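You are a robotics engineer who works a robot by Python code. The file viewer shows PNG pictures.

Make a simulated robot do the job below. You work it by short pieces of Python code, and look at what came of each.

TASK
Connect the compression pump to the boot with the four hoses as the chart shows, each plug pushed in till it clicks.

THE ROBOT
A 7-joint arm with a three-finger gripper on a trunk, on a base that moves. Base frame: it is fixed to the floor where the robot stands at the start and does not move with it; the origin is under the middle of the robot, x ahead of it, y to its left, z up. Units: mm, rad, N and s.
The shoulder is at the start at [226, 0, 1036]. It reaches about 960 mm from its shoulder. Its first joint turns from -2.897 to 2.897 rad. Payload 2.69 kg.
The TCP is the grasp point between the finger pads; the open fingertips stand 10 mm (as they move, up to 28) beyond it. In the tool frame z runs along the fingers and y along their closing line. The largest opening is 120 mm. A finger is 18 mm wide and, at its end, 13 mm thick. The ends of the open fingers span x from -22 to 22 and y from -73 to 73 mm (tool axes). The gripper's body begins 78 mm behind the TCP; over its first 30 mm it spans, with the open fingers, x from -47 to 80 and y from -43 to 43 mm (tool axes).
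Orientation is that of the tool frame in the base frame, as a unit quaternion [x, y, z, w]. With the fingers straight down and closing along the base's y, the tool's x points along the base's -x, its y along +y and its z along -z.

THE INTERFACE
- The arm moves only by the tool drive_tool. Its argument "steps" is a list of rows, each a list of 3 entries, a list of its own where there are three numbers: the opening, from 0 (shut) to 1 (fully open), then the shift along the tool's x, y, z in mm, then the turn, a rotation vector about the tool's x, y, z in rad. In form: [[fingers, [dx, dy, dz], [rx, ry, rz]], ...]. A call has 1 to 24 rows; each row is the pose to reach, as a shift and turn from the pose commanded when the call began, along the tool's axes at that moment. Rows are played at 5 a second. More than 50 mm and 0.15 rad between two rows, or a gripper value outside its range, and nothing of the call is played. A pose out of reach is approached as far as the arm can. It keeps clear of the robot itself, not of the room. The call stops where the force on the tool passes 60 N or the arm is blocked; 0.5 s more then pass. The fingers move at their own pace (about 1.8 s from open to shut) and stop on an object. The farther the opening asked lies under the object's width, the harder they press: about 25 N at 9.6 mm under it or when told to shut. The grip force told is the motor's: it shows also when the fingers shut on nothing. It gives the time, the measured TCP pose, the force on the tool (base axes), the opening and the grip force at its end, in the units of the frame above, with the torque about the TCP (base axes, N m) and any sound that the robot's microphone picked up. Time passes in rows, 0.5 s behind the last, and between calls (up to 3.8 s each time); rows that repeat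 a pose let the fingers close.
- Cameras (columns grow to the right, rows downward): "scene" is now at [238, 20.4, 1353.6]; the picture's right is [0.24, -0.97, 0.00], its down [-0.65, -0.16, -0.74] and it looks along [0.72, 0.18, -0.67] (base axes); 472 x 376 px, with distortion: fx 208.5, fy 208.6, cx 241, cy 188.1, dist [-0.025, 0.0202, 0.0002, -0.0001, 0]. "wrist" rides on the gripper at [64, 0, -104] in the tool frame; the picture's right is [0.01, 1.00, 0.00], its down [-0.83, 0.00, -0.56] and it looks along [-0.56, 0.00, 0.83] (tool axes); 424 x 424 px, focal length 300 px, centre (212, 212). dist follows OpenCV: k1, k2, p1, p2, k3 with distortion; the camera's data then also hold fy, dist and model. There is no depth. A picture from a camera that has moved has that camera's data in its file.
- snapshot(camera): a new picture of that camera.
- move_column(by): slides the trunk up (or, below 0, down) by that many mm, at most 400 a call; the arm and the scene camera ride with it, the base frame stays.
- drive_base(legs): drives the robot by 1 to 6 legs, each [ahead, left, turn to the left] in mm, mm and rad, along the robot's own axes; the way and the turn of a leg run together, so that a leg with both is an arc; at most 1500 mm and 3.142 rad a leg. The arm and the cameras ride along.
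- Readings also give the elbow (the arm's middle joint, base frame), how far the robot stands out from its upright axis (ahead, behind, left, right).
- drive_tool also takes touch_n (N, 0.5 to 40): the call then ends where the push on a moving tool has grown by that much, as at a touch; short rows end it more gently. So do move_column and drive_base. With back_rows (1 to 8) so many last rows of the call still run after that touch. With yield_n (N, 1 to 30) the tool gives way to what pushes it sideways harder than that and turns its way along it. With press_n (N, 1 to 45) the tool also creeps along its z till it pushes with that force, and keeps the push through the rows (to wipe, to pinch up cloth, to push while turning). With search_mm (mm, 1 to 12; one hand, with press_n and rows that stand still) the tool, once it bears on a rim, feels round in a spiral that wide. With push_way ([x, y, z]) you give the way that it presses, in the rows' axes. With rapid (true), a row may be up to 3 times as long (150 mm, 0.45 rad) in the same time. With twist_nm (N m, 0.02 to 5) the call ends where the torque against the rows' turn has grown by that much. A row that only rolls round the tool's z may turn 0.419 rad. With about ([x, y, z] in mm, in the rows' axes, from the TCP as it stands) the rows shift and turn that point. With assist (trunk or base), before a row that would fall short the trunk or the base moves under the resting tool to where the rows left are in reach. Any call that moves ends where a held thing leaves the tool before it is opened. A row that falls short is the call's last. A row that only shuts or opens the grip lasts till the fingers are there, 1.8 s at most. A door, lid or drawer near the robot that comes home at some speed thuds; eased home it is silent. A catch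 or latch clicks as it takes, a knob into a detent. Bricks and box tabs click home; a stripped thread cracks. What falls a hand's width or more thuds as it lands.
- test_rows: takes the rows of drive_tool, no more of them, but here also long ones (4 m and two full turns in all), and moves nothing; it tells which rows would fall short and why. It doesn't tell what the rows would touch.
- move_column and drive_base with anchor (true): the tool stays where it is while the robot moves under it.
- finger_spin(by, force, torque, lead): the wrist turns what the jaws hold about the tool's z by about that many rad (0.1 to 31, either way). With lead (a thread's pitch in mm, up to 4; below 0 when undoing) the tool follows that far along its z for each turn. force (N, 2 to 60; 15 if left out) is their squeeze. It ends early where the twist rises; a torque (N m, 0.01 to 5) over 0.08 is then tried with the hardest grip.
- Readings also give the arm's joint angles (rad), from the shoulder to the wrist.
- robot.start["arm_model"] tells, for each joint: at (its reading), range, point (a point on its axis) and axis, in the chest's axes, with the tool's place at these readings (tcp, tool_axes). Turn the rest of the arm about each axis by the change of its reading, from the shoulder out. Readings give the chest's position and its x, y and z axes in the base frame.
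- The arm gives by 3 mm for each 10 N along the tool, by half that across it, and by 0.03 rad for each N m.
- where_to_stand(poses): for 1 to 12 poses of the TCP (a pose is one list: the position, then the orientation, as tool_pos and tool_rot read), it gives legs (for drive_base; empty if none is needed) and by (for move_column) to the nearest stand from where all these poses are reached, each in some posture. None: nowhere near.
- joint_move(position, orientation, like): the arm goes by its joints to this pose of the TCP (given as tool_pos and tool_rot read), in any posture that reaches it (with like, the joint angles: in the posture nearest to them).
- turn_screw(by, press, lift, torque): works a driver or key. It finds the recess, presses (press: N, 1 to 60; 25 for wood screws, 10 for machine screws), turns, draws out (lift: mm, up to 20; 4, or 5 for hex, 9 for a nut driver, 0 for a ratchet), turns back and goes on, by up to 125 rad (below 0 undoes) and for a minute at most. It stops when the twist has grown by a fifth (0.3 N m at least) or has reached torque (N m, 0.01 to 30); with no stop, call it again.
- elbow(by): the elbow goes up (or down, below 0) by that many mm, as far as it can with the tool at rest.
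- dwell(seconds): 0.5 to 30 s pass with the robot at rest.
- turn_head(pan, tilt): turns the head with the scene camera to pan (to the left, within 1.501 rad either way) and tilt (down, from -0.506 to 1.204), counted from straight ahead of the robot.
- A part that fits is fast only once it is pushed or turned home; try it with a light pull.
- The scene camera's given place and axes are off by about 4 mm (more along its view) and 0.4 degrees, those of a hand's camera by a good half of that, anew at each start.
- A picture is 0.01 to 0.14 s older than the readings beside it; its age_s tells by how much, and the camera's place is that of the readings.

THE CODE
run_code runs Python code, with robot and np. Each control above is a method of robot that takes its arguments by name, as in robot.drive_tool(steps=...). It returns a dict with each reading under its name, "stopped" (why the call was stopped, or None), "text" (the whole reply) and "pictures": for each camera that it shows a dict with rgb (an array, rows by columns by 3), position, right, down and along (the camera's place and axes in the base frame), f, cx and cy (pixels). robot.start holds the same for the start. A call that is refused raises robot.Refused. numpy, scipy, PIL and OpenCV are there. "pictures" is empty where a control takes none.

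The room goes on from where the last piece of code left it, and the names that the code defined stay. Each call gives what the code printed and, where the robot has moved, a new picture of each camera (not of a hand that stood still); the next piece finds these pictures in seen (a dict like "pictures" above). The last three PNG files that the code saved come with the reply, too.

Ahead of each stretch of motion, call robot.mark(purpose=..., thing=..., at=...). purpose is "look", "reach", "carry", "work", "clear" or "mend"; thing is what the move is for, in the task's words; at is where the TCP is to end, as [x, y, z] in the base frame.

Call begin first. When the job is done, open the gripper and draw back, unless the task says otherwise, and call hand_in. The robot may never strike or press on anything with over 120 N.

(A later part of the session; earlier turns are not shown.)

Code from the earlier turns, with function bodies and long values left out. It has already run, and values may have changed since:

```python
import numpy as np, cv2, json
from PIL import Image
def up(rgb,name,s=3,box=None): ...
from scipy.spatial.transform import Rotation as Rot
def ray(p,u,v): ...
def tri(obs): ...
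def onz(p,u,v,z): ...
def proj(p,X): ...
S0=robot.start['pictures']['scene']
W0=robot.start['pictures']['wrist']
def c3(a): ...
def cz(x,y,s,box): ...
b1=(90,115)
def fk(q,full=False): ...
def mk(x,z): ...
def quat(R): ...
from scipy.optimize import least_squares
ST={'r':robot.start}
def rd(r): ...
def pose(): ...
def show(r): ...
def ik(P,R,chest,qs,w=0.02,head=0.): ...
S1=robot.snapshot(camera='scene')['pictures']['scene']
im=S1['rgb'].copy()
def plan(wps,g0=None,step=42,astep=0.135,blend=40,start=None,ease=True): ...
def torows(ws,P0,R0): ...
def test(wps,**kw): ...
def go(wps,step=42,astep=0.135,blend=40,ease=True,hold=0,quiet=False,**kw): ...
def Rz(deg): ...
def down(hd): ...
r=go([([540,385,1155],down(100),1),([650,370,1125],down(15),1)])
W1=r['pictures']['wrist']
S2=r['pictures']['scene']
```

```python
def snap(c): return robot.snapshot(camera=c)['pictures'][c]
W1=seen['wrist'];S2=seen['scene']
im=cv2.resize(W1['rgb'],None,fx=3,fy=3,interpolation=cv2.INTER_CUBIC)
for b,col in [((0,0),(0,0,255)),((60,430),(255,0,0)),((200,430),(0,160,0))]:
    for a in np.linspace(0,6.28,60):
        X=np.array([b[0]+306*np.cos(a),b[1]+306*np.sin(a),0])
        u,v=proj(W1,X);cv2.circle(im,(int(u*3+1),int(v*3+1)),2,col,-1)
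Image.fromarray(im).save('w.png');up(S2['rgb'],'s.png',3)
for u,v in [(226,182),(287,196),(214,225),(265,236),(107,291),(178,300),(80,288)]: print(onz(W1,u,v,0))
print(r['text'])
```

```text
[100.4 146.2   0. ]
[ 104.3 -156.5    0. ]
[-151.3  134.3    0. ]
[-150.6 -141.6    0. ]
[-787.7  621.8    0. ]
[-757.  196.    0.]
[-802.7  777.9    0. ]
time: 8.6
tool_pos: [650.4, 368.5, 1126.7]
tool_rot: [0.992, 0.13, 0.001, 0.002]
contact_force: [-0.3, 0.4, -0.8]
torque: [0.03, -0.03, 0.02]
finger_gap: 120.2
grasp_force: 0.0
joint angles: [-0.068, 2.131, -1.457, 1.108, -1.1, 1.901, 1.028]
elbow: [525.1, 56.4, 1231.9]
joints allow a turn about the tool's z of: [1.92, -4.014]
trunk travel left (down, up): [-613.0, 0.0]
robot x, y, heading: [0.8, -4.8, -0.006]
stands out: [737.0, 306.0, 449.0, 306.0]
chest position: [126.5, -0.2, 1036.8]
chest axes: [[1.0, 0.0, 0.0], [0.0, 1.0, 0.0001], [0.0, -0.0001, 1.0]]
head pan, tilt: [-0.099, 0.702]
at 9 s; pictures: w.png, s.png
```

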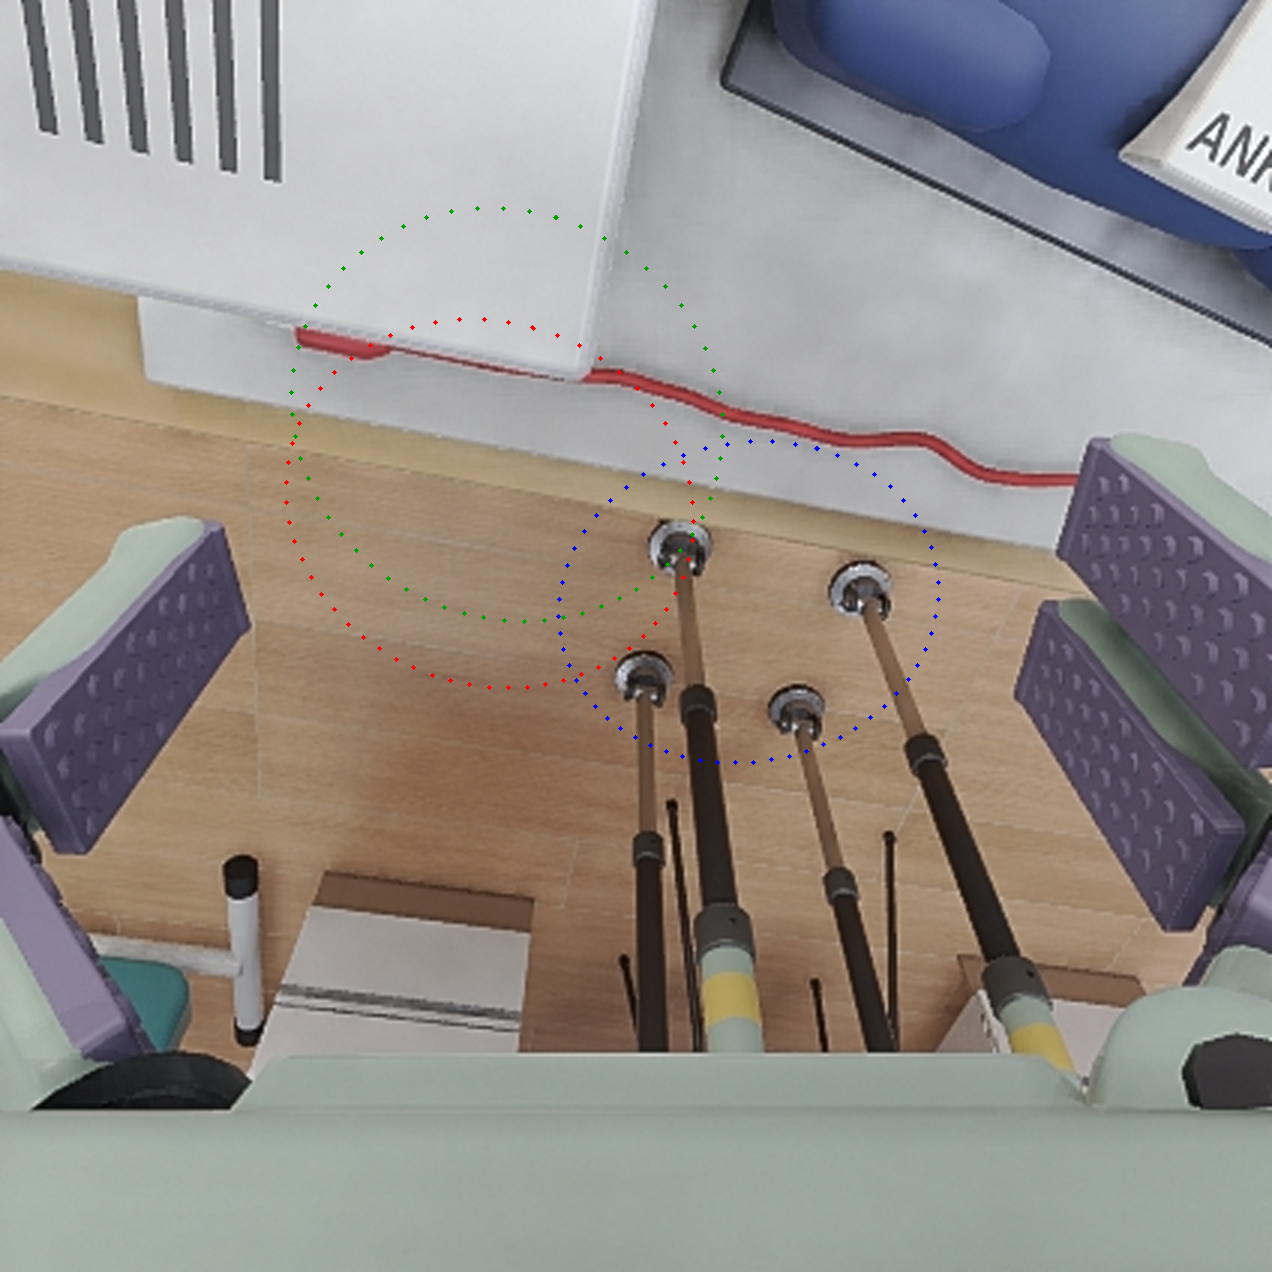

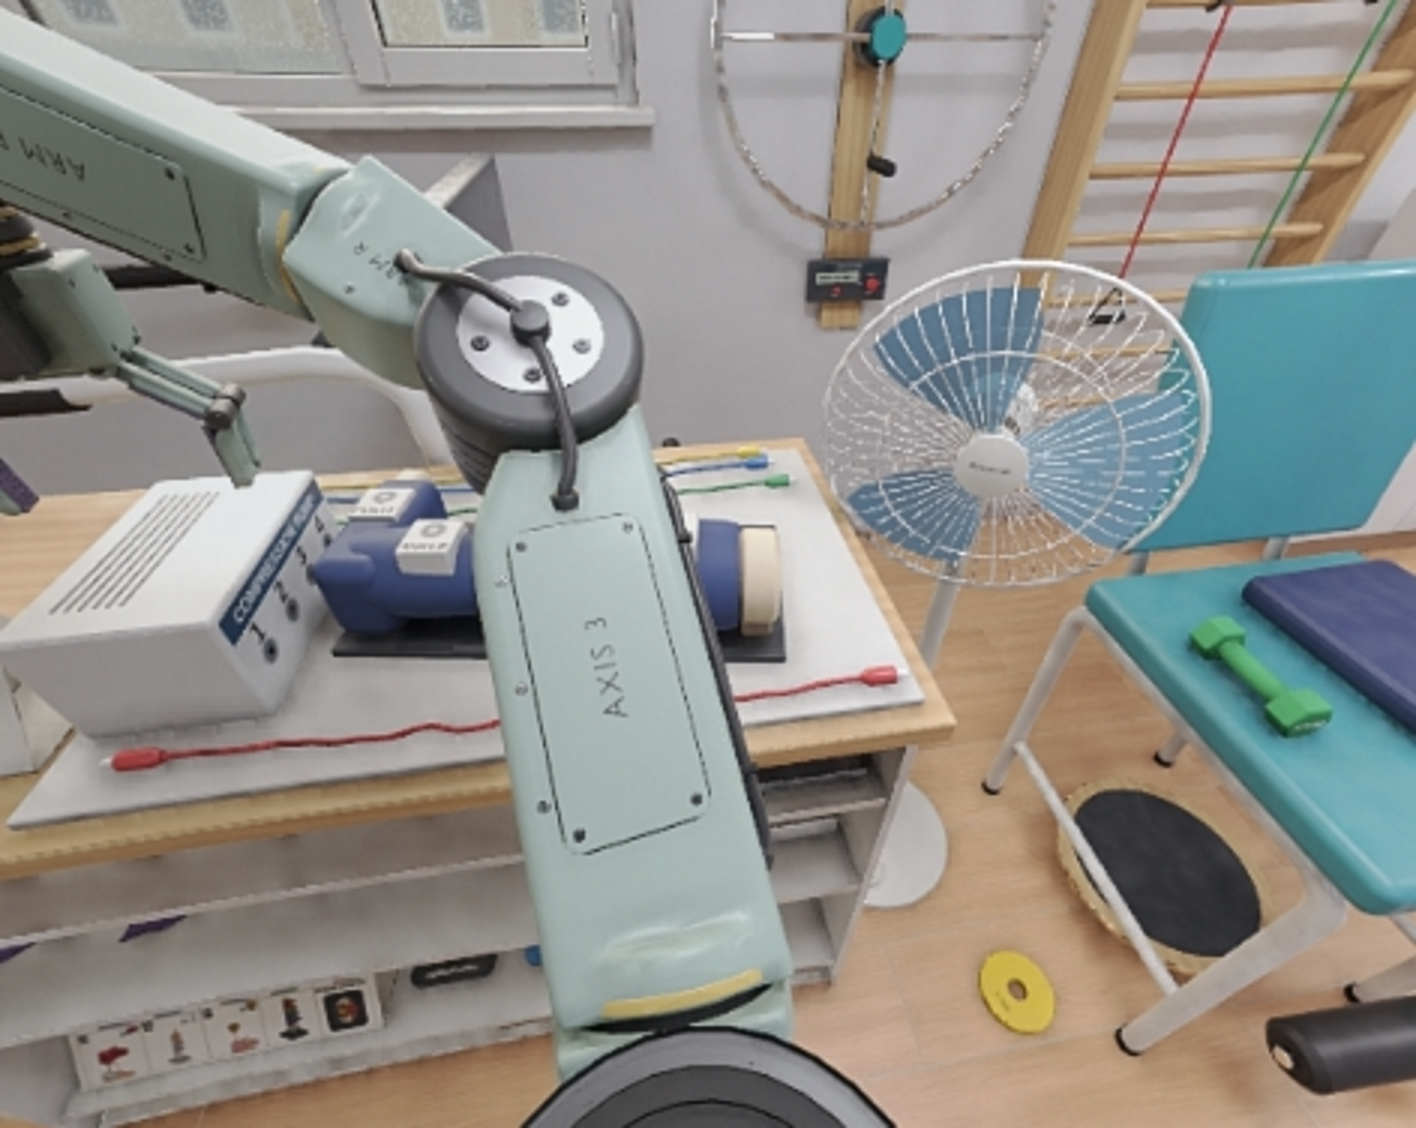

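```python
robot.mark(purpose="reach",thing="stand in front of the pump",at=[650,370,1125])
r=rd(robot.drive_base(legs=[[60,430,0]],anchor=True));print(r['text'])
test([([790,335,1110],down(-90),1)])
```

```text
time: 17.6
tool_pos: [651.0, 367.5, 1127.3]
tool_rot: [0.992, 0.13, 0.001, 0.002]
contact_force: [-0.6, 0.6, 0.7]
torque: [-0.01, 0.03, 0.01]
finger_gap: 120.2
grasp_force: 0.0
joint angles: [1.196, 1.957, -0.939, 1.841, -0.979, 2.011, 0.646]
elbow: [432.2, 135.9, 1194.8]
trunk travel left (down, up): [-613.0, 0.0]
robot x, y, heading: [57.6, 432.6, -0.007]
stands out: [677.0, 306.0, 306.0, 362.0]
chest position: [186.3, 429.5, 1036.5]
chest axes: [[1.0, -0.0029, 0.0001], [0.0029, 1.0, -0.0002], [-0.0001, 0.0002, 1.0]]
head pan, tilt: [-0.099, 0.702]
15 rows; every row is in reach
at 18 s; pictures: scene, wrist
```

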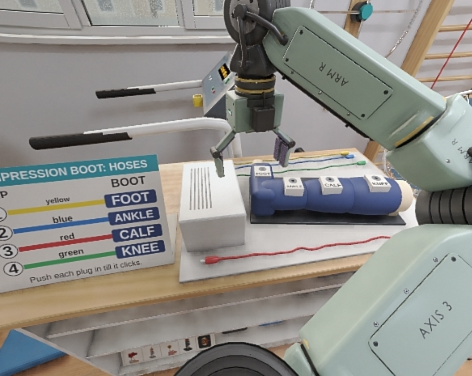

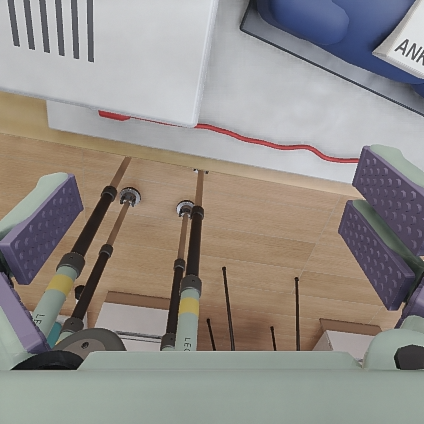

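```python
S3=seen['scene']
robot.mark(purpose="look",thing="pump sockets and the gap to the boot",at=[785,345,1095])
r=go([([785,345,1095],down(-87),1)])
W2=snap('wrist');S4=snap('scene')
up(S3['rgb'],'s.png',5,(165,130,425,290));up(W2['rgb'],'w.png',3)
```

```text
{'stopped': None, 'time': 21.1, 'tool_pos': [783.7, 345.2, 1092.5], 'tool_rot': [0.726, -0.688, 0.001, -0.001], 'contact_force': [0.7, 0.1, 0.3], 'torque': [-0.04, -0.04, -0.01], 'finger_gap': 120.2, 'grasp_force': 0.1, 'joint angles': [1.014, 2.073, -1.323, 1.466, -1.079, 1.834, 2.096], 'elbow': [479.9, 183.9, 1220.5]}
{"joints allow a turn about the tool's z of": [0.873, -5.061]}
at 21 s; pictures: scene, wrist, s.png, w.png
```

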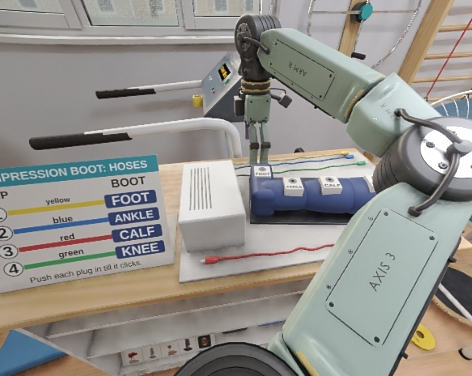

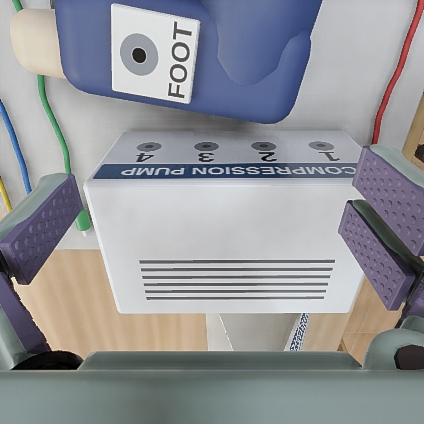

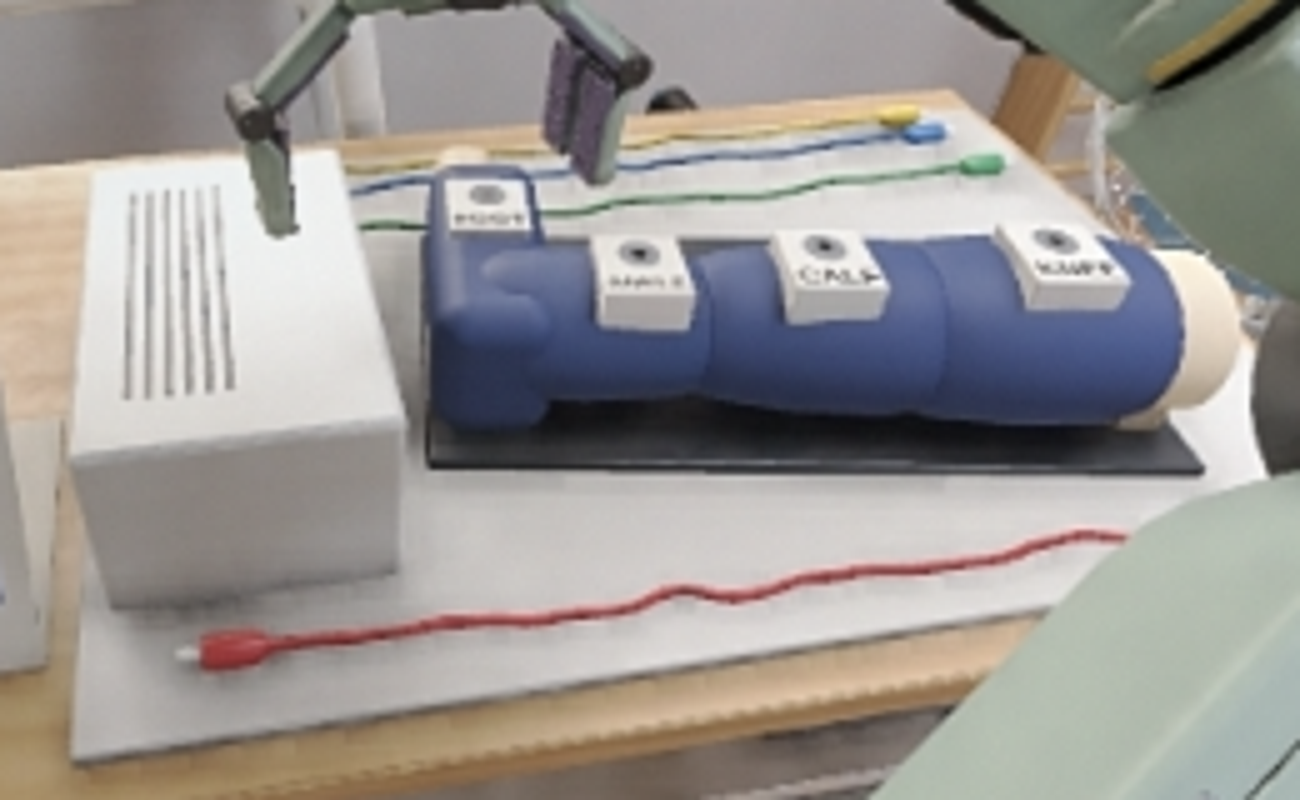

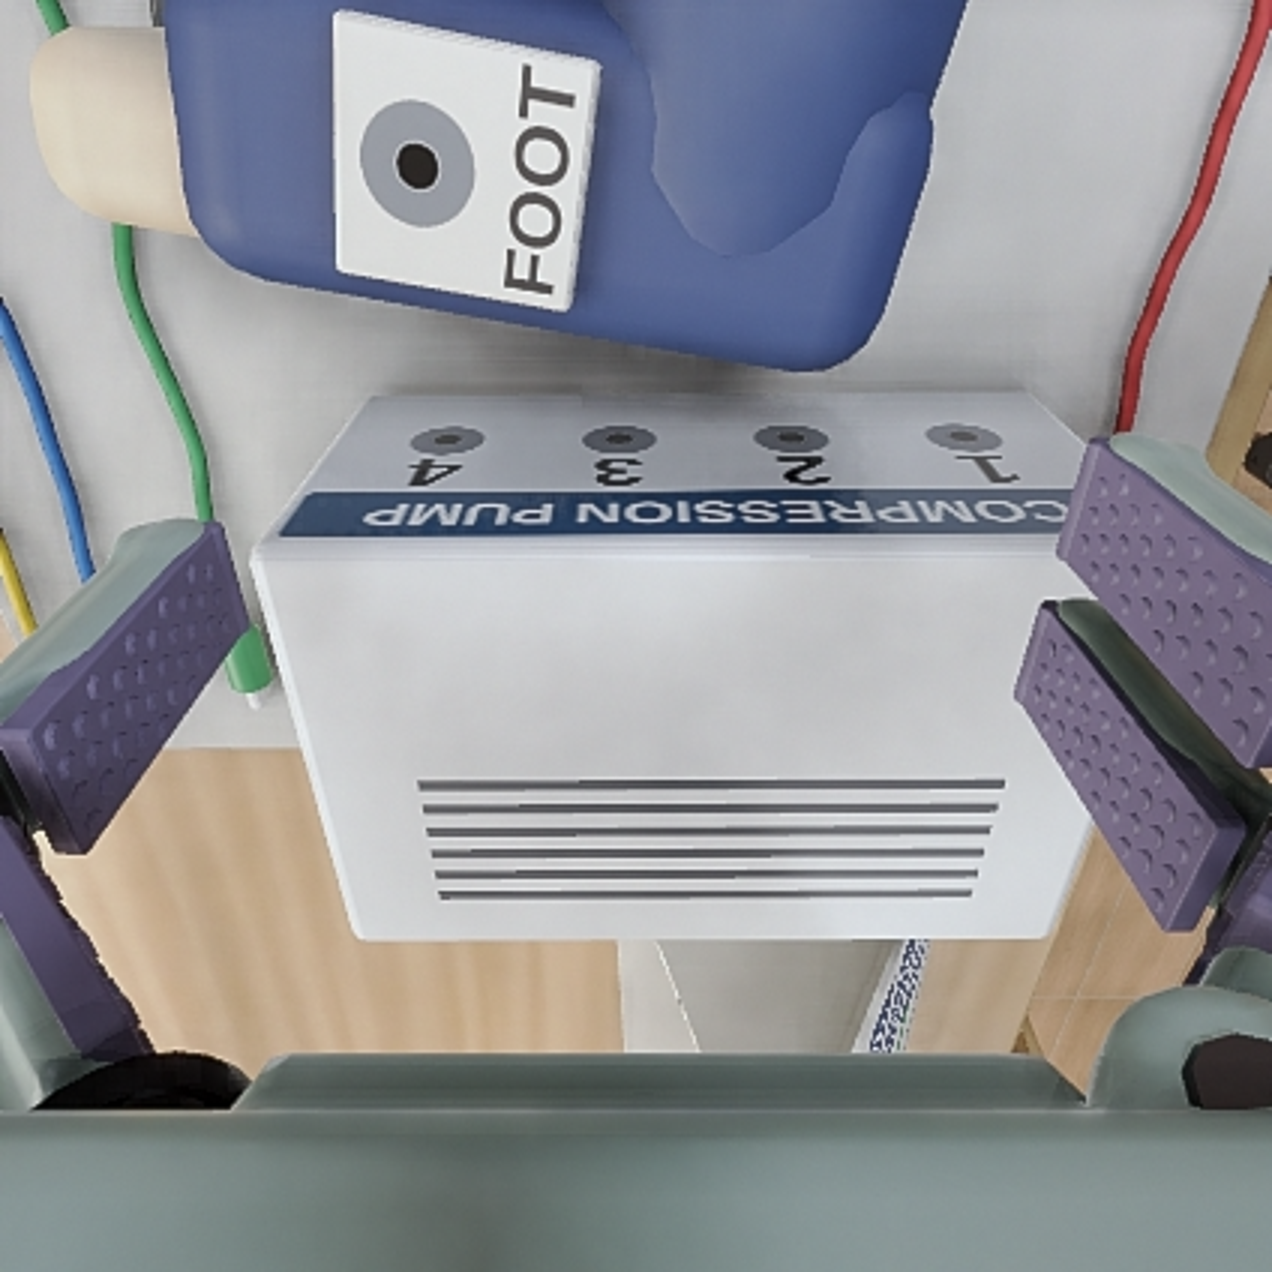

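```python
b3=(165,130)
def w2(x,y): return (W2,c3(x),c3(y))
def w1(x,y): return (W1,c3(x),c3(y))
def w0(x,y): return (W0,c3(x),c3(y))
def s3(x,y): return (S3,*cz(x,y,5,b3))
def s2(x,y): return (S2,c3(x),c3(y))
def s0(x,y): return (S0,*cz(x,y,8,b1))
print('sock1',tri([w2(964,436),s0(615,545),s2(270,650)]))
print('sock2',tri([w2(791,437),s0(675,460),s2(292,608)]))
print('sock3',tri([w2(619,438),s0(725,383)]))
print('sock4',tri([w2(447,439),s0(768,313),s2(328,540)]))
print('foot',tri([w2(417,165),s3(487,194),s0(918,233),s2(390,495)]))
print('pump top far right',tri([w2(252,552),s3(335,150),s0(772,137)]))
print('pump top far left',tri([w2(358,940),s3(95,170),s0(465,115)]))
print('pump top near left',tri([w2(1045,938),s3(72,460),s0(138,407),w0(943,812)]))
print('pump top near right',tri([w1(585,380),s3(402,420),s0(530,448),w0(598,823)]))
print('pump bottom near right',tri([w2(1027,390),s3(398,573),s0(598,683),w0(607,670)]))
print('boot plate corner',tri([w1(722,85),s3(428,466),w0(565,768),s2(333,655)]))
print('vent end',tri([w2(1004,783),w1(271,182),w0(772,870)]))
for z in (940,955):
    print(z,[onz(*w2(x,y),z) for x,y in [(250,274),(400,298),(560,322),(700,352),(810,371),(870,345),(910,250)]])
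print('pump bottom edge',onz(*w2(372,397),866),onz(*w2(1027,390),866))
print('green plug',onz(*w2(250,662),874),onz(*w2(256,706),874))
up(W2['rgb'],'w.png',6,(100,100,360,200))
```

```text
sock1 (array([676.7, 379.7, 916.9]), [3.1, 2.5, 1.6])
sock2 (array([733.2, 382.6, 917.6]), [3.6, 2.9, 1.7])
sock3 (array([788.7, 387.2, 917.3]), [2.8, 2.8])
sock4 (array([844.8, 389.7, 919.4]), [3.3, 1.1, 2.6])
foot (array([836.4, 301.2, 979. ]), [5.6, 0.8, 0.7, 5.6])
pump top far right (array([881.9, 394.1, 990.7]), [3.8, 1.8, 3.1])
pump top far left (array([870. , 546.6, 992.5]), [4.2, 1.2, 3.1])
pump top near left (array([630.2, 532.5, 992.2]), [2.9, 2.4, 3.4, 2.7])
pump top near right (array([638.5, 377.1, 992.3]), [3.5, 1.4, 5.6, 3.8])
pump bottom near right (array([639.6, 379.6, 871.2]), [1.2, 3.0, 2.2, 3.0])
boot plate corner (array([709. , 352.5, 873.9]), [2.0, 1.2, 4.5, 2.7])
vent end (array([664.7, 460.2, 997.2]), [2.1, 2.5, 0.8])
940 [array([890.4, 340.4, 940. ]), array([850.1, 344.3, 940. ]), array([805.9, 348.2, 940. ]), array([765.9, 354.2, 940. ]), array([733.8, 357.7, 940. ]), array([718. , 349.3, 940. ]), array([712.4, 323.8, 940. ])]
955 [array([884.4, 336.9, 955. ]), array([846.4, 340.6, 955. ]), array([804.8, 344.2, 955. ]), array([767.2, 349.9, 955. ]), array([736.9, 353.2, 955. ]), array([722. , 345.3, 955. ]), array([716.8, 321.3, 955. ])]
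pump bottom edge [882.  399.5 866. ] [636.2 382.2 866. ]
green plug [946.5 520.8 874. ] [948.2 545.7 874. ]
at 21 s; pictures: w.png
```

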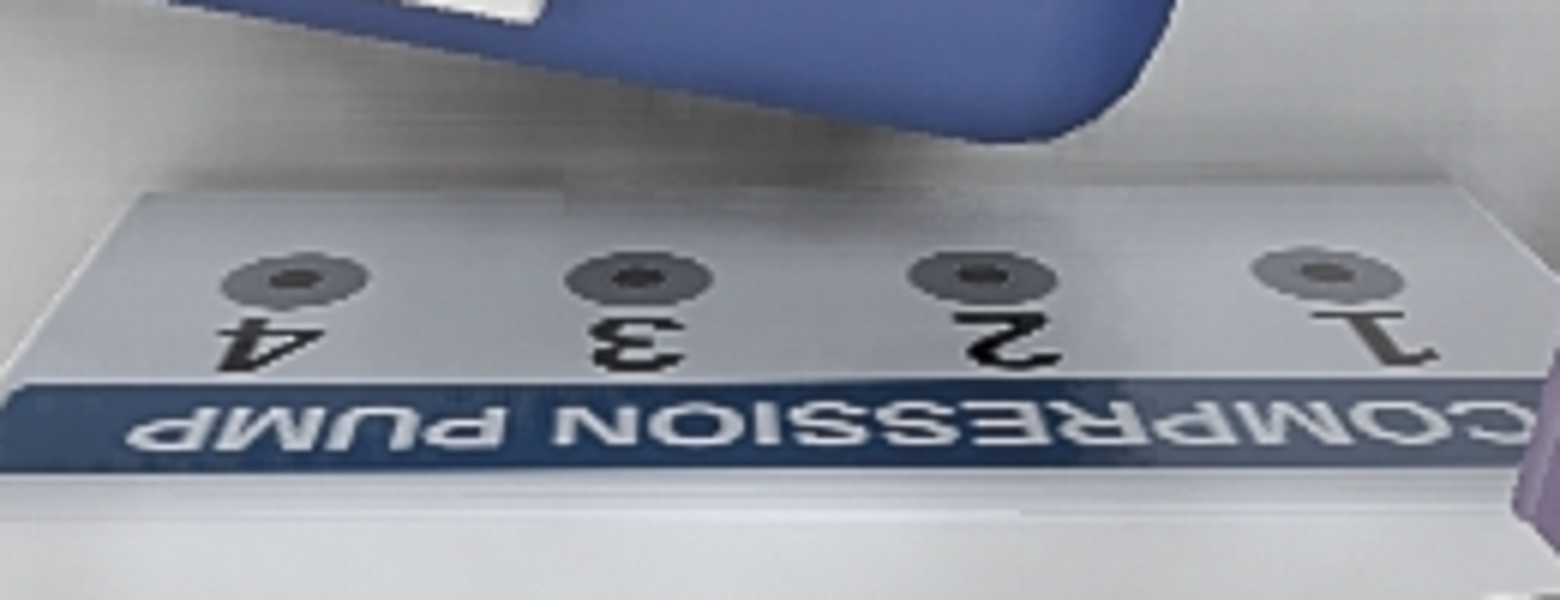

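```python
def camR(p): return np.column_stack([p['right'],p['down'],p['along']])
for W,P,q in [(W0,[409.2,398.7,1177.1],[0.001,1.0,0.001,-0.001]),(W1,[650.4,368.5,1126.7],[0.992,0.13,0.001,0.002]),(W2,[783.7,345.2,1092.5],[0.726,-0.688,0.001,-0.001])]:
    R=Rot.from_quat(q).as_matrix();print((R.T@(W['position']-P)).round(2),(R.T@camR(W)).T.round(4).tolist(),W['f'])
p,Rt=fk(np.array(r['joint angles']));print(np.array(r['chest axes']).T@p+r['chest position'],r['tool_pos'])
def crop(p,box,s,name,grid=10):
    im=Image.fromarray(p['rgb']).crop(box);im=np.array(im.resize((int(im.width*s),int(im.height*s)),Image.BICUBIC))
    if grid:
        for u in range((box[0]//grid+1)*grid,box[2],grid):
            x=int((u-box[0])*s);cv2.line(im,(x,0),(x,6),(255,0,0),1);cv2.putText(im,str(u),(x-12,18),0,0.38,(255,0,0),1)
        for v in range((box[1]//grid+1)*grid,box[3],grid):
            y=int((v-box[1])*s);cv2.line(im,(0,y),(6,y),(255,0,0),1);cv2.putText(im,str(v),(8,y+4),0,0.38,(255,0,0),1)
    Image.fromarray(im).save(name)
crop(S3,(235,150,415,235),8,'a.png');crop(W0,(190,205,330,360),8,'b.png');crop(S2,(50,145,175,235),10,'c.png')
```

```text
[  64.61   -2.02 -106.18] [[0.007, 1.0, 0.0015], [-0.8306, 0.0068, -0.5569], [-0.5569, 0.0026, 0.8306]] 299.5
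[  63.41    0.75 -103.91] [[0.0052, 0.9999, 0.0004], [-0.8318, 0.0046, -0.5551], [-0.5552, 0.0025, 0.8317]] 299.5
[  64.99   -0.11 -105.6 ] [[0.0042, 1.0, 0.002], [-0.831, 0.0045, -0.5564], [-0.5564, 0.0008, 0.831]] 299.5
[ 784.01588668  346.30611986 1093.89828031] [783.7, 345.2, 1092.5]
at 21 s; pictures: a.png, b.png, c.png
```

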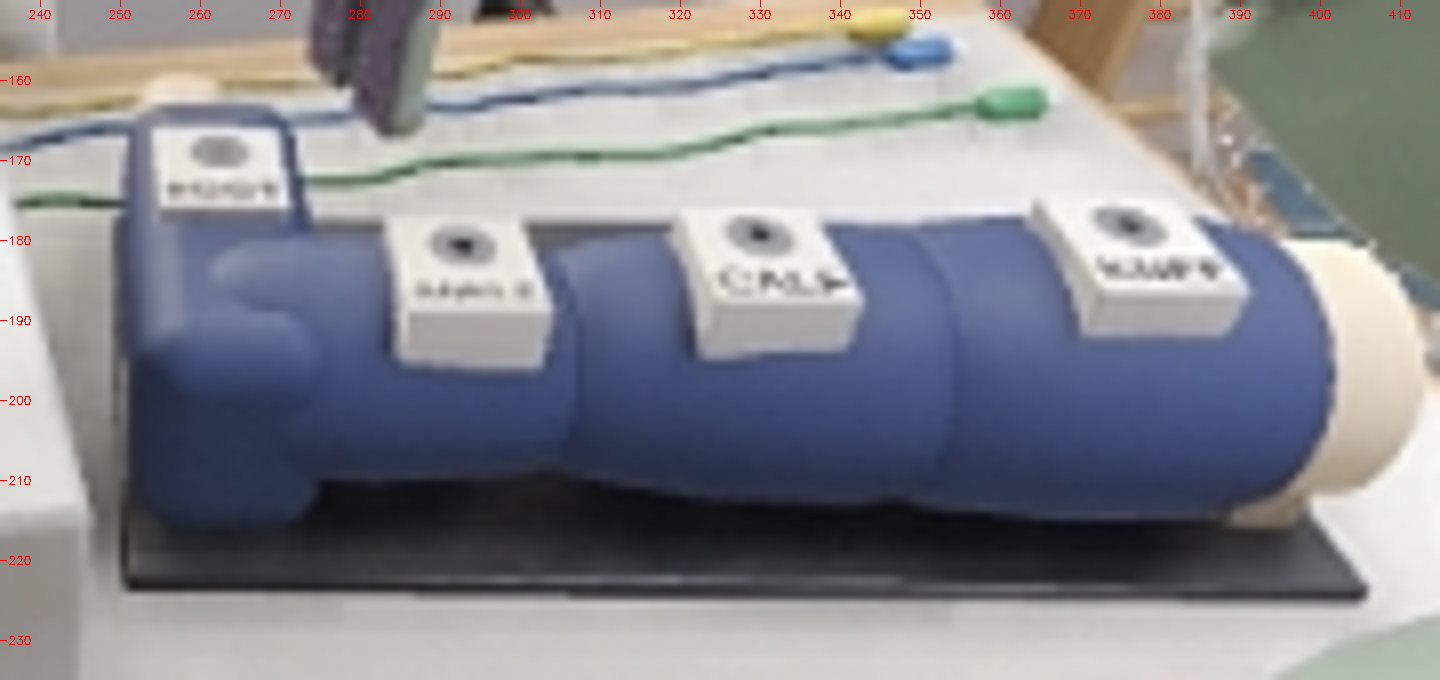

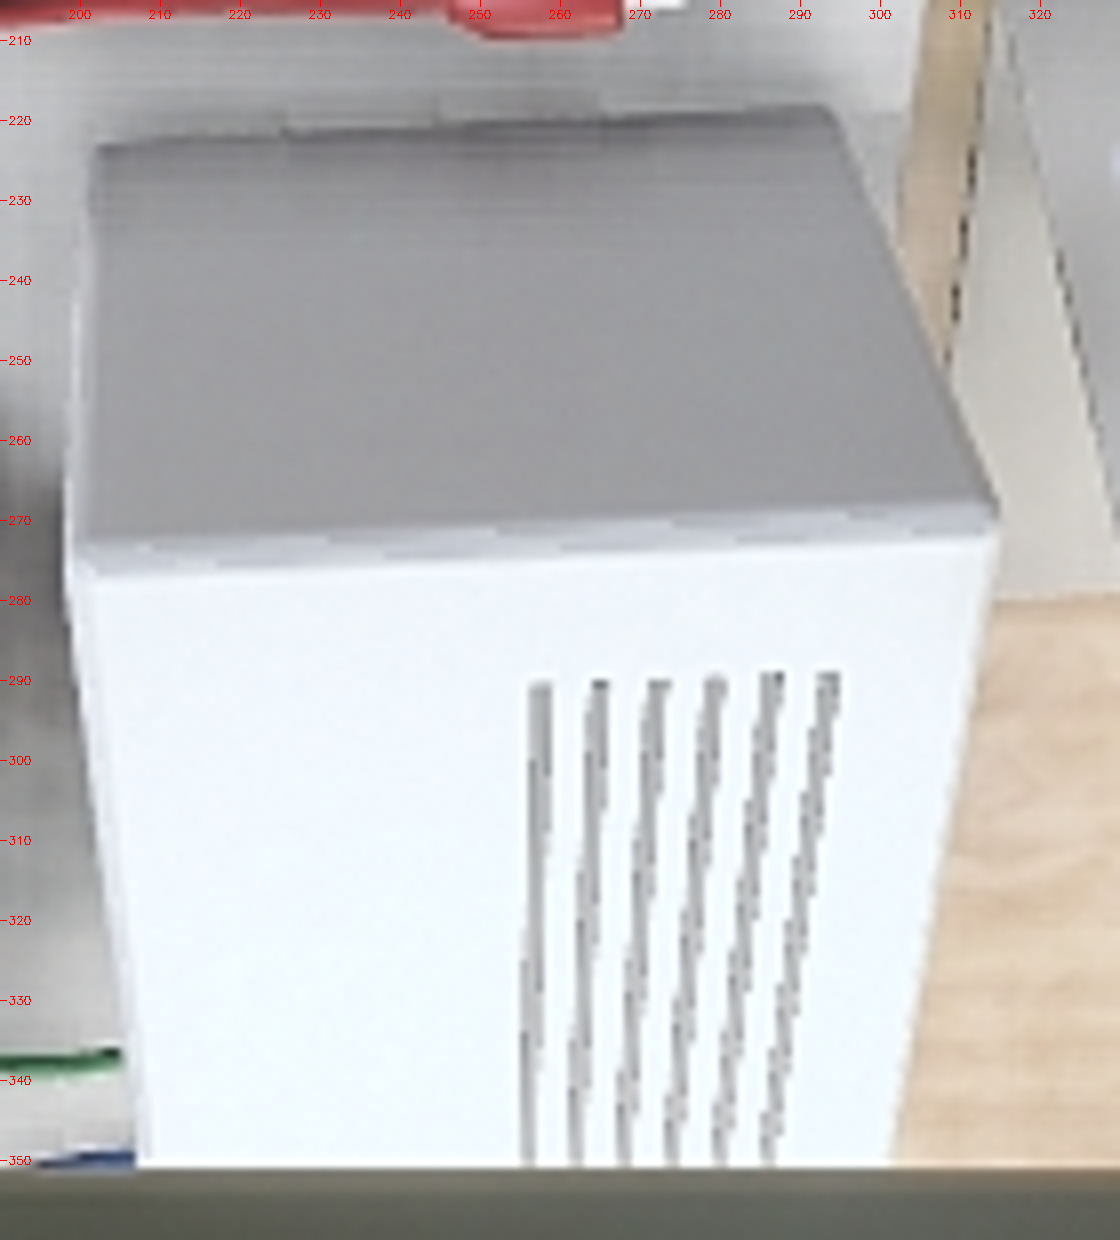

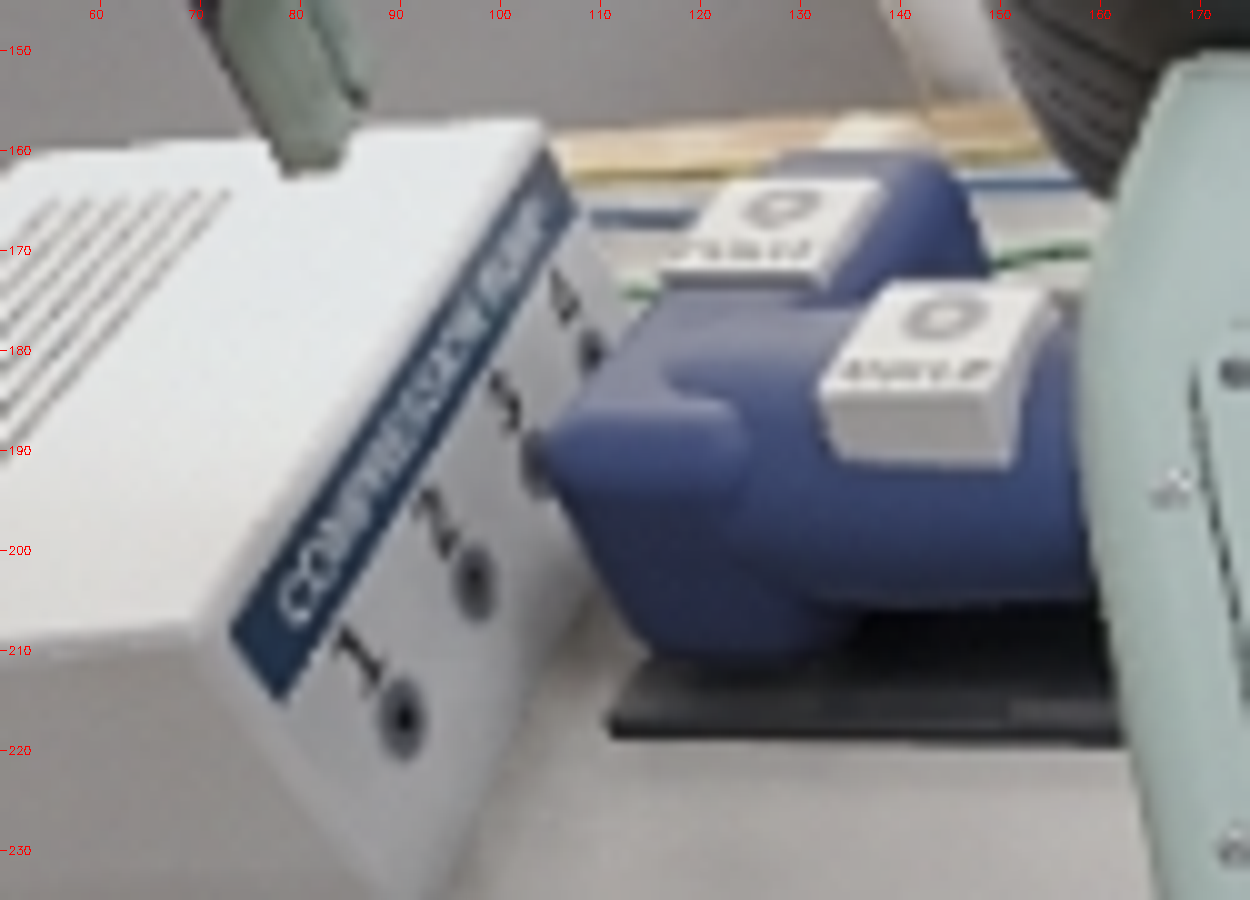

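```python
CAL={'w':np.zeros(6),'s':np.zeros(6)}
def kind(p): return 's' if 'dist' in p else 'w'
def cam(p,cal=None):
    c=(cal or CAL)[kind(p)];R=camR(p);U,_,Vt=np.linalg.svd(R);R=U@Vt
    return np.array(p['position'],float)+R@c[:3],R@Rot.from_rotvec(c[3:]).as_matrix()
def proj(p,X,cal=None):
    o,R=cam(p,cal);d=(np.array(X,float)-o)@R;x=d[...,0]/d[...,2];y=d[...,1]/d[...,2]
    if 'dist' in p:
        k=p['dist'];r2=x*x+y*y;s=1+k[0]*r2+k[1]*r2*r2
        x,y=x*s+2*k[2]*x*y+k[3]*(r2+2*x*x),y*s+k[2]*(r2+2*y*y)+2*k[3]*x*y
    return np.stack([p['cx']+p['f']*x,p['cy']+p.get('fy',p['f'])*y],-1)
def ray(p,u,v):
    f=p['f']; fy=p.get('fy',f);x=(u-p['cx'])/f; y=(v-p['cy'])/fy
    if 'dist' in p:
        K=np.array([[f,0,p['cx']],[0,fy,p['cy']],[0,0,1.]])
        x,y=cv2.undistortPoints(np.array([[[u,v]]],float),K,np.array(p['dist'],float))[0,0]
    o,R=cam(p);d=R@[x,y,1];return o,d/np.linalg.norm(d)
OBS=[]
def add(p,s,box,**pts):
    for n,(x,y) in pts.items(): OBS.append((n,p,x/s+box[0],y/s+box[1]))
add(S3,8,(235,150),foot=(220,151),ankle=(463,245),calf=(760,234),knee=(1130,225),plateNL=(128,588),plateNR=(1366,598),aNL=(402,313),aNR=(551,310),fNL=(158,208),fNR=(290,208),fFL=(152,128),fFR=(280,128))
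add(S3,5,(165,130),matNL=(72,765))
add(S2,10,(50,145),s1=(404,718),s2=(473,584),s4=(593,356),foot=(783,207),ankle=(943,318),plateNL=(610,738),bNB=(281,703),bNT=(230,632),bFT=(543,148),bFB=(578,207),aNL=(822,392),aNR=(1000,392))
add(S2,3,(0,0),matNL=(10,827),plateNR=(785,661))
add(S0,8,(90,115),s1=(615,545),s2=(675,460),s3=(725,383),s4=(768,313),foot=(918,233),bNT=(533,455),bNB=(553,510))
add(S0,8,(260,125),knee=(260,355),plateNR=(488,803));add(S0,3,(0,0),matNL=(311,639))
add(W0,6,(0,200),ankle=(632,770),aNL=(738,680),aNR=(524,670),plateNL=(1130,332))
add(W0,8,(190,205),v1=(541,683),v6=(828,673));add(W0,3,(0,0),matNL=(925,524))
add(W1,3,(0,0),v1=(271,182),v6=(49,134),plateNL=(722,85),matNL=(147,380))
add(W2,3,(0,0),v1=(1004,783),v6=(971,893),foot=(417,165),fFR=(336,13),fNR=(600,63),fNL=(570,311),fFL=(336,270),bFT=(277,536),bFB=(310,493))
add(W2,6,(100,100),s1=(1328,273),s2=(983,275),s3=(638,277),s4=(295,279))
def BA(extra=None,verbose=True):
    names=[n for n in dict.fromkeys(o[0] for o in OBS) if sum(o[0]==n for o in OBS)>1]
    X0=np.array([tri([(p,u,v) for m,p,u,v in OBS if m==n])[0] for n in names])
    ob=[o for o in OBS if o[0] in names]
    def f(x):
        cal={'w':x[:6],'s':x[6:12]};X=dict(zip(names,x[12:].reshape(-1,3)))
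        res=[(proj(p,X[n],cal)-[u,v])/0.5 for n,p,u,v in ob]
        pr=np.r_[x[:3]/2.2,x[3:6]/0.004,x[6:9]/4,x[9:12]/0.007]
        return np.r_[np.concatenate(res),pr,extra(X) if extra else []]
    s=least_squares(f,np.r_[CAL['w'],CAL['s'],X0.ravel()],loss='soft_l1',f_scale=2,x_scale=np.r_[[1,1,1,.002,.002,.002]*2,np.ones(X0.size)])
    CAL['w']=s.x[:6];CAL['s']=s.x[6:12];X=dict(zip(names,s.x[12:].reshape(-1,3)))
    sd=np.sqrt(np.diag(np.linalg.inv(s.jac.T@s.jac)))
    if verbose:
        print('w',CAL['w'].round(4),sd[:6].round(4));print('s',CAL['s'].round(4))
        for i,n in enumerate(names): print(n,X[n].round(1),sd[12+3*i:15+3*i].round(1),[round(float(np.linalg.norm(proj(p,X[n])-[u,v])),1) for m,p,u,v in ob if m==n])
    return X
def ex(X): return np.r_[(X['s1']-2*X['s2']+X['s3'])/.2,(X['s2']-2*X['s3']+X['s4'])/.2,(X['s1'][2]-X['s4'][2])/.2,(X['v1'][2]-X['v6'][2])/.2]
LM=BA(ex)
print('calf',onz(S3,760/8+235,234/8+150,(LM['ankle'][2]+LM['knee'][2])/2))
```

```text
w [-5.7380e-01 -2.8614e+00 -1.3226e+00  2.5000e-03 -1.1000e-03  4.4000e-03] [0.8691 1.4891 1.803  0.0029 0.0023 0.002 ]
s [-0.9935 -1.1587 -0.2937  0.0015 -0.0029 -0.0019]
foot [834.2 302.5 980.9] [0.7 0.5 2.9] [0.1, 0.1, 0.2, 0.0]
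ankle [755.3 228.9 990.7] [2.  0.9 2.7] [0.2, 0.2, 0.2]
knee [ 729.7   -4.  1001.7] [2.6 1.6 3.2] [0.1, 0.1]
plateNL [710.5 352.8 870.6] [0.6 0.5 2.8] [0.2, 0.5, 0.6, 0.4]
plateNR [ 658.2 -111.1  871.6] [2.6 1.5 3.6] [0.1, 0.1, 0.2]
aNL [729.7 258.5 982.8] [1.9 0.8 2.7] [0.5, 0.5, 0.3]
aNR [722.6 206.3 985.3] [1.9 0.9 2.7] [0.2, 0.3, 0.2]
fNL [801.1 331.4 979.9] [0.6 0.7 3. ] [0.2, 0.0]
fNR [795.6 282.  980.5] [0.6 0.4 3.1] [0.2, 0.0]
fFL [855.  325.4 979.2] [1.  0.8 3.4] [0.3, 0.1]
fFR [848.  276.4 981.4] [1.  0.4 3.5] [0.2, 0.0]
matNL [551.1 547.5 862.6] [0.6 0.7 2.6] [0.3, 0.3, 0.8, 0.3, 0.8]
s1 [676.2 379.4 917.6] [0.7 0.6 2.6] [0.3, 0.5, 0.1]
s2 [732.2 382.9 917.6] [0.4 0.5 2.6] [0.3, 0.4, 0.0]
s4 [844.4 389.9 917.7] [0.6 0.7 2.6] [0.3, 0.5, 0.1]
bNB [636.9 369.8 967. ] [26.9 25.  26.6] [0.0, 0.0]
bNT [649.4 381.3 981. ] [27.8 25.8 25.7] [0.0, 0.0]
bFT [879.4 394.5 980.7] [1.5 1.8 3.9] [0.2, 0.0]
bFB [877.  392.  958.2] [1.4 1.7 3.9] [0.1, 0.0]
s3 [788.3 386.4 917.6] [0.4 0.6 2.6] [0.1, 0.1]
v1 [665.8 460.8 993.5] [0.5 0.5 2.3] [0.1, 0.1, 0.2]
v6 [662.8 510.5 993.6] [0.5 0.6 2.3] [0.4, 0.2, 0.2]
calf [743.9 125.  996.2]
at 21 s; pictures: none, as the robot has not moved
```

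```python
TC_p=np.array([64.,0,-104.])
TC_R=np.array([[0.0055,1.0,0.0013],[-0.8311,0.0053,-0.5561],[-0.5562,0.002,0.8311]]).T;U,_,Vt=np.linalg.svd(TC_R);TC_R=U@Vt
def toolof(W):
    R=camR(W);U,_,Vt=np.linalg.svd(R);R=U@Vt@TC_R.T
    return np.array(W['position'])-R@TC_p,R
def tray(W,u,v):
    o,d=ray(W,u,v);P,R=toolof(W);return R.T@(o-P),R.T@d
def ony(W,u,v,y):
    o,d=tray(W,u,v);return (o+d*(y-o[1])/d[1]).round(1)
print(toolof(W2),tray(W2,212,212))
crop(W2,(0,160,110,300),8,'a.png');crop(W2,(324,135,424,320),7,'b.png')
for x,y,s in [(222,522,-1),(250,627,-1),(83,850,-1),(1092,442,1),(1057,553,1),(1042,603,1),(1015,695,1)]: print(ony(W2,x/3,y/3,s*60.1))
```

```text
(array([ 784.00480828,  344.25100649, 1094.11299314]), array([[ 5.23869592e-02, -9.98620942e-01,  3.43820837e-03],
       [-9.98626842e-01, -5.23859813e-02,  3.73929032e-04],
       [-1.93299442e-04, -3.45307618e-03, -9.99994019e-01]])) (array([  67.1104717 ,   -0.59157535, -103.50862716]), array([-0.5540653 ,  0.00085926,  0.83247276]))
[  9.  -60.1  13.3]
[ -8.7 -60.1  12.8]
[ -5.8 -60.1 -35.6]
[22.5 60.1 10.2]
[ 5.5 60.1 10.7]
[-3.  60.1 10.8]
[-20.2  60.1  10.8]
at 21 s; pictures: a.png, b.png
```

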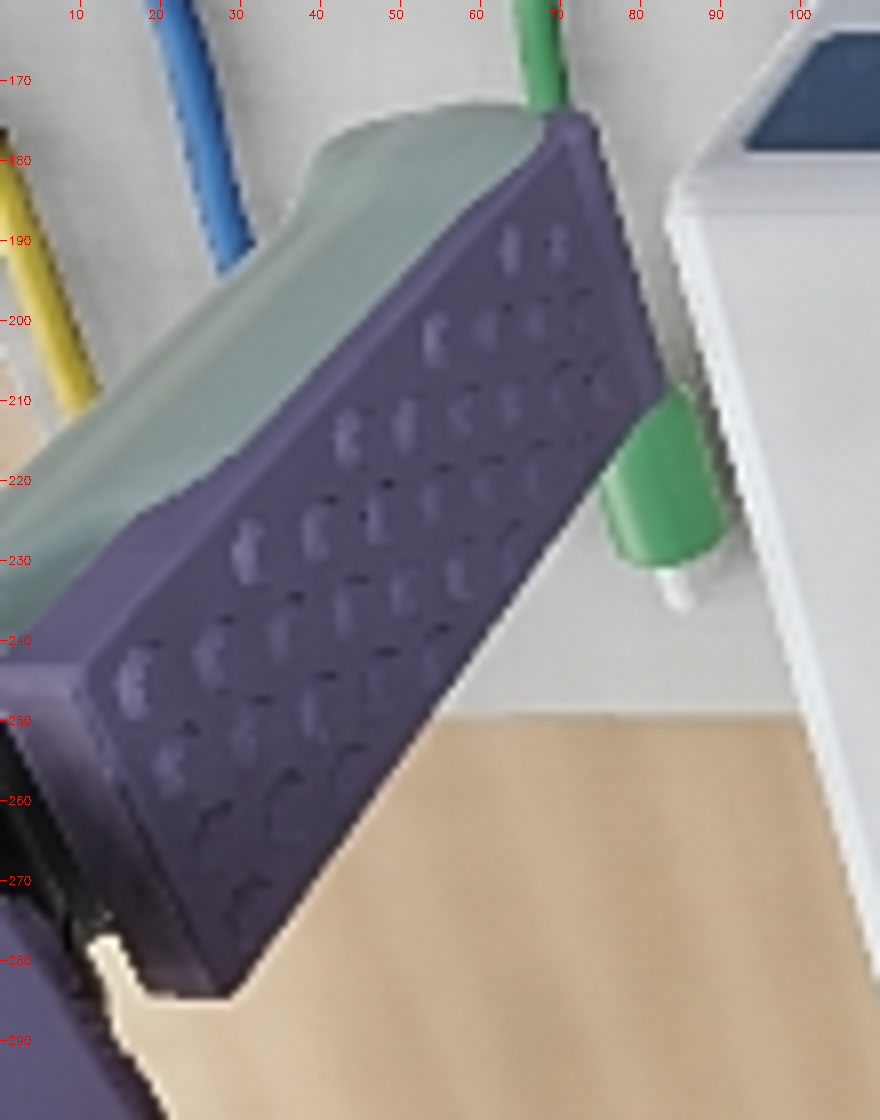

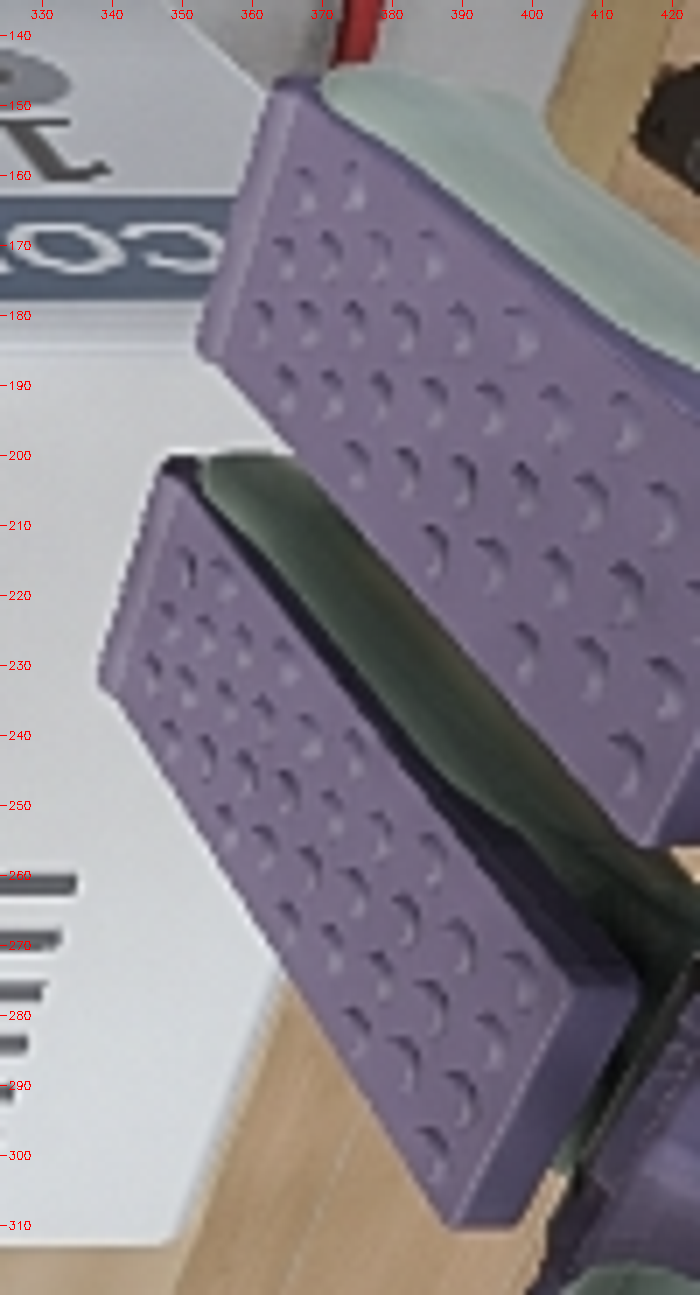

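```python
def pose():
    W=snap('wrist');return toolof(W)
robot.mark(purpose="reach",thing="boot",at=[753,229,1045])
r=go([([753,229,1045],down(-96.4),0.68)],step=35,hold=1)
W3=snap('wrist');print(toolof(W3));up(W3['rgb'],'w.png',3)
```

```text
{'stopped': None, 'time': 22.5, 'tool_pos': [753.0, 229.4, 1043.3], 'tool_rot': [-0.666, 0.746, 0.002, 0.002], 'contact_force': [0.2, -0.6, -0.1], 'torque': [-0.02, -0.03, 0.03], 'finger_gap': 82.0, 'grasp_force': 0.1, 'joint angles': [1.269, 1.99, -1.354, 1.559, -1.14, 1.772, 2.061], 'elbow': [416.1, 129.4, 1191.4]}
{"joints allow a turn about the tool's z of": [0.698, -5.061]}
(array([ 754.13131193,  229.9818235 , 1043.21915448]), array([[-1.12777829e-01, -9.93619882e-01, -8.31433856e-04],
       [-9.93598885e-01,  1.12769882e-01,  6.64898891e-03],
       [-6.51280688e-03,  1.57597029e-03, -9.99977550e-01]]))
at 23 s; pictures: scene, wrist, w.png
```

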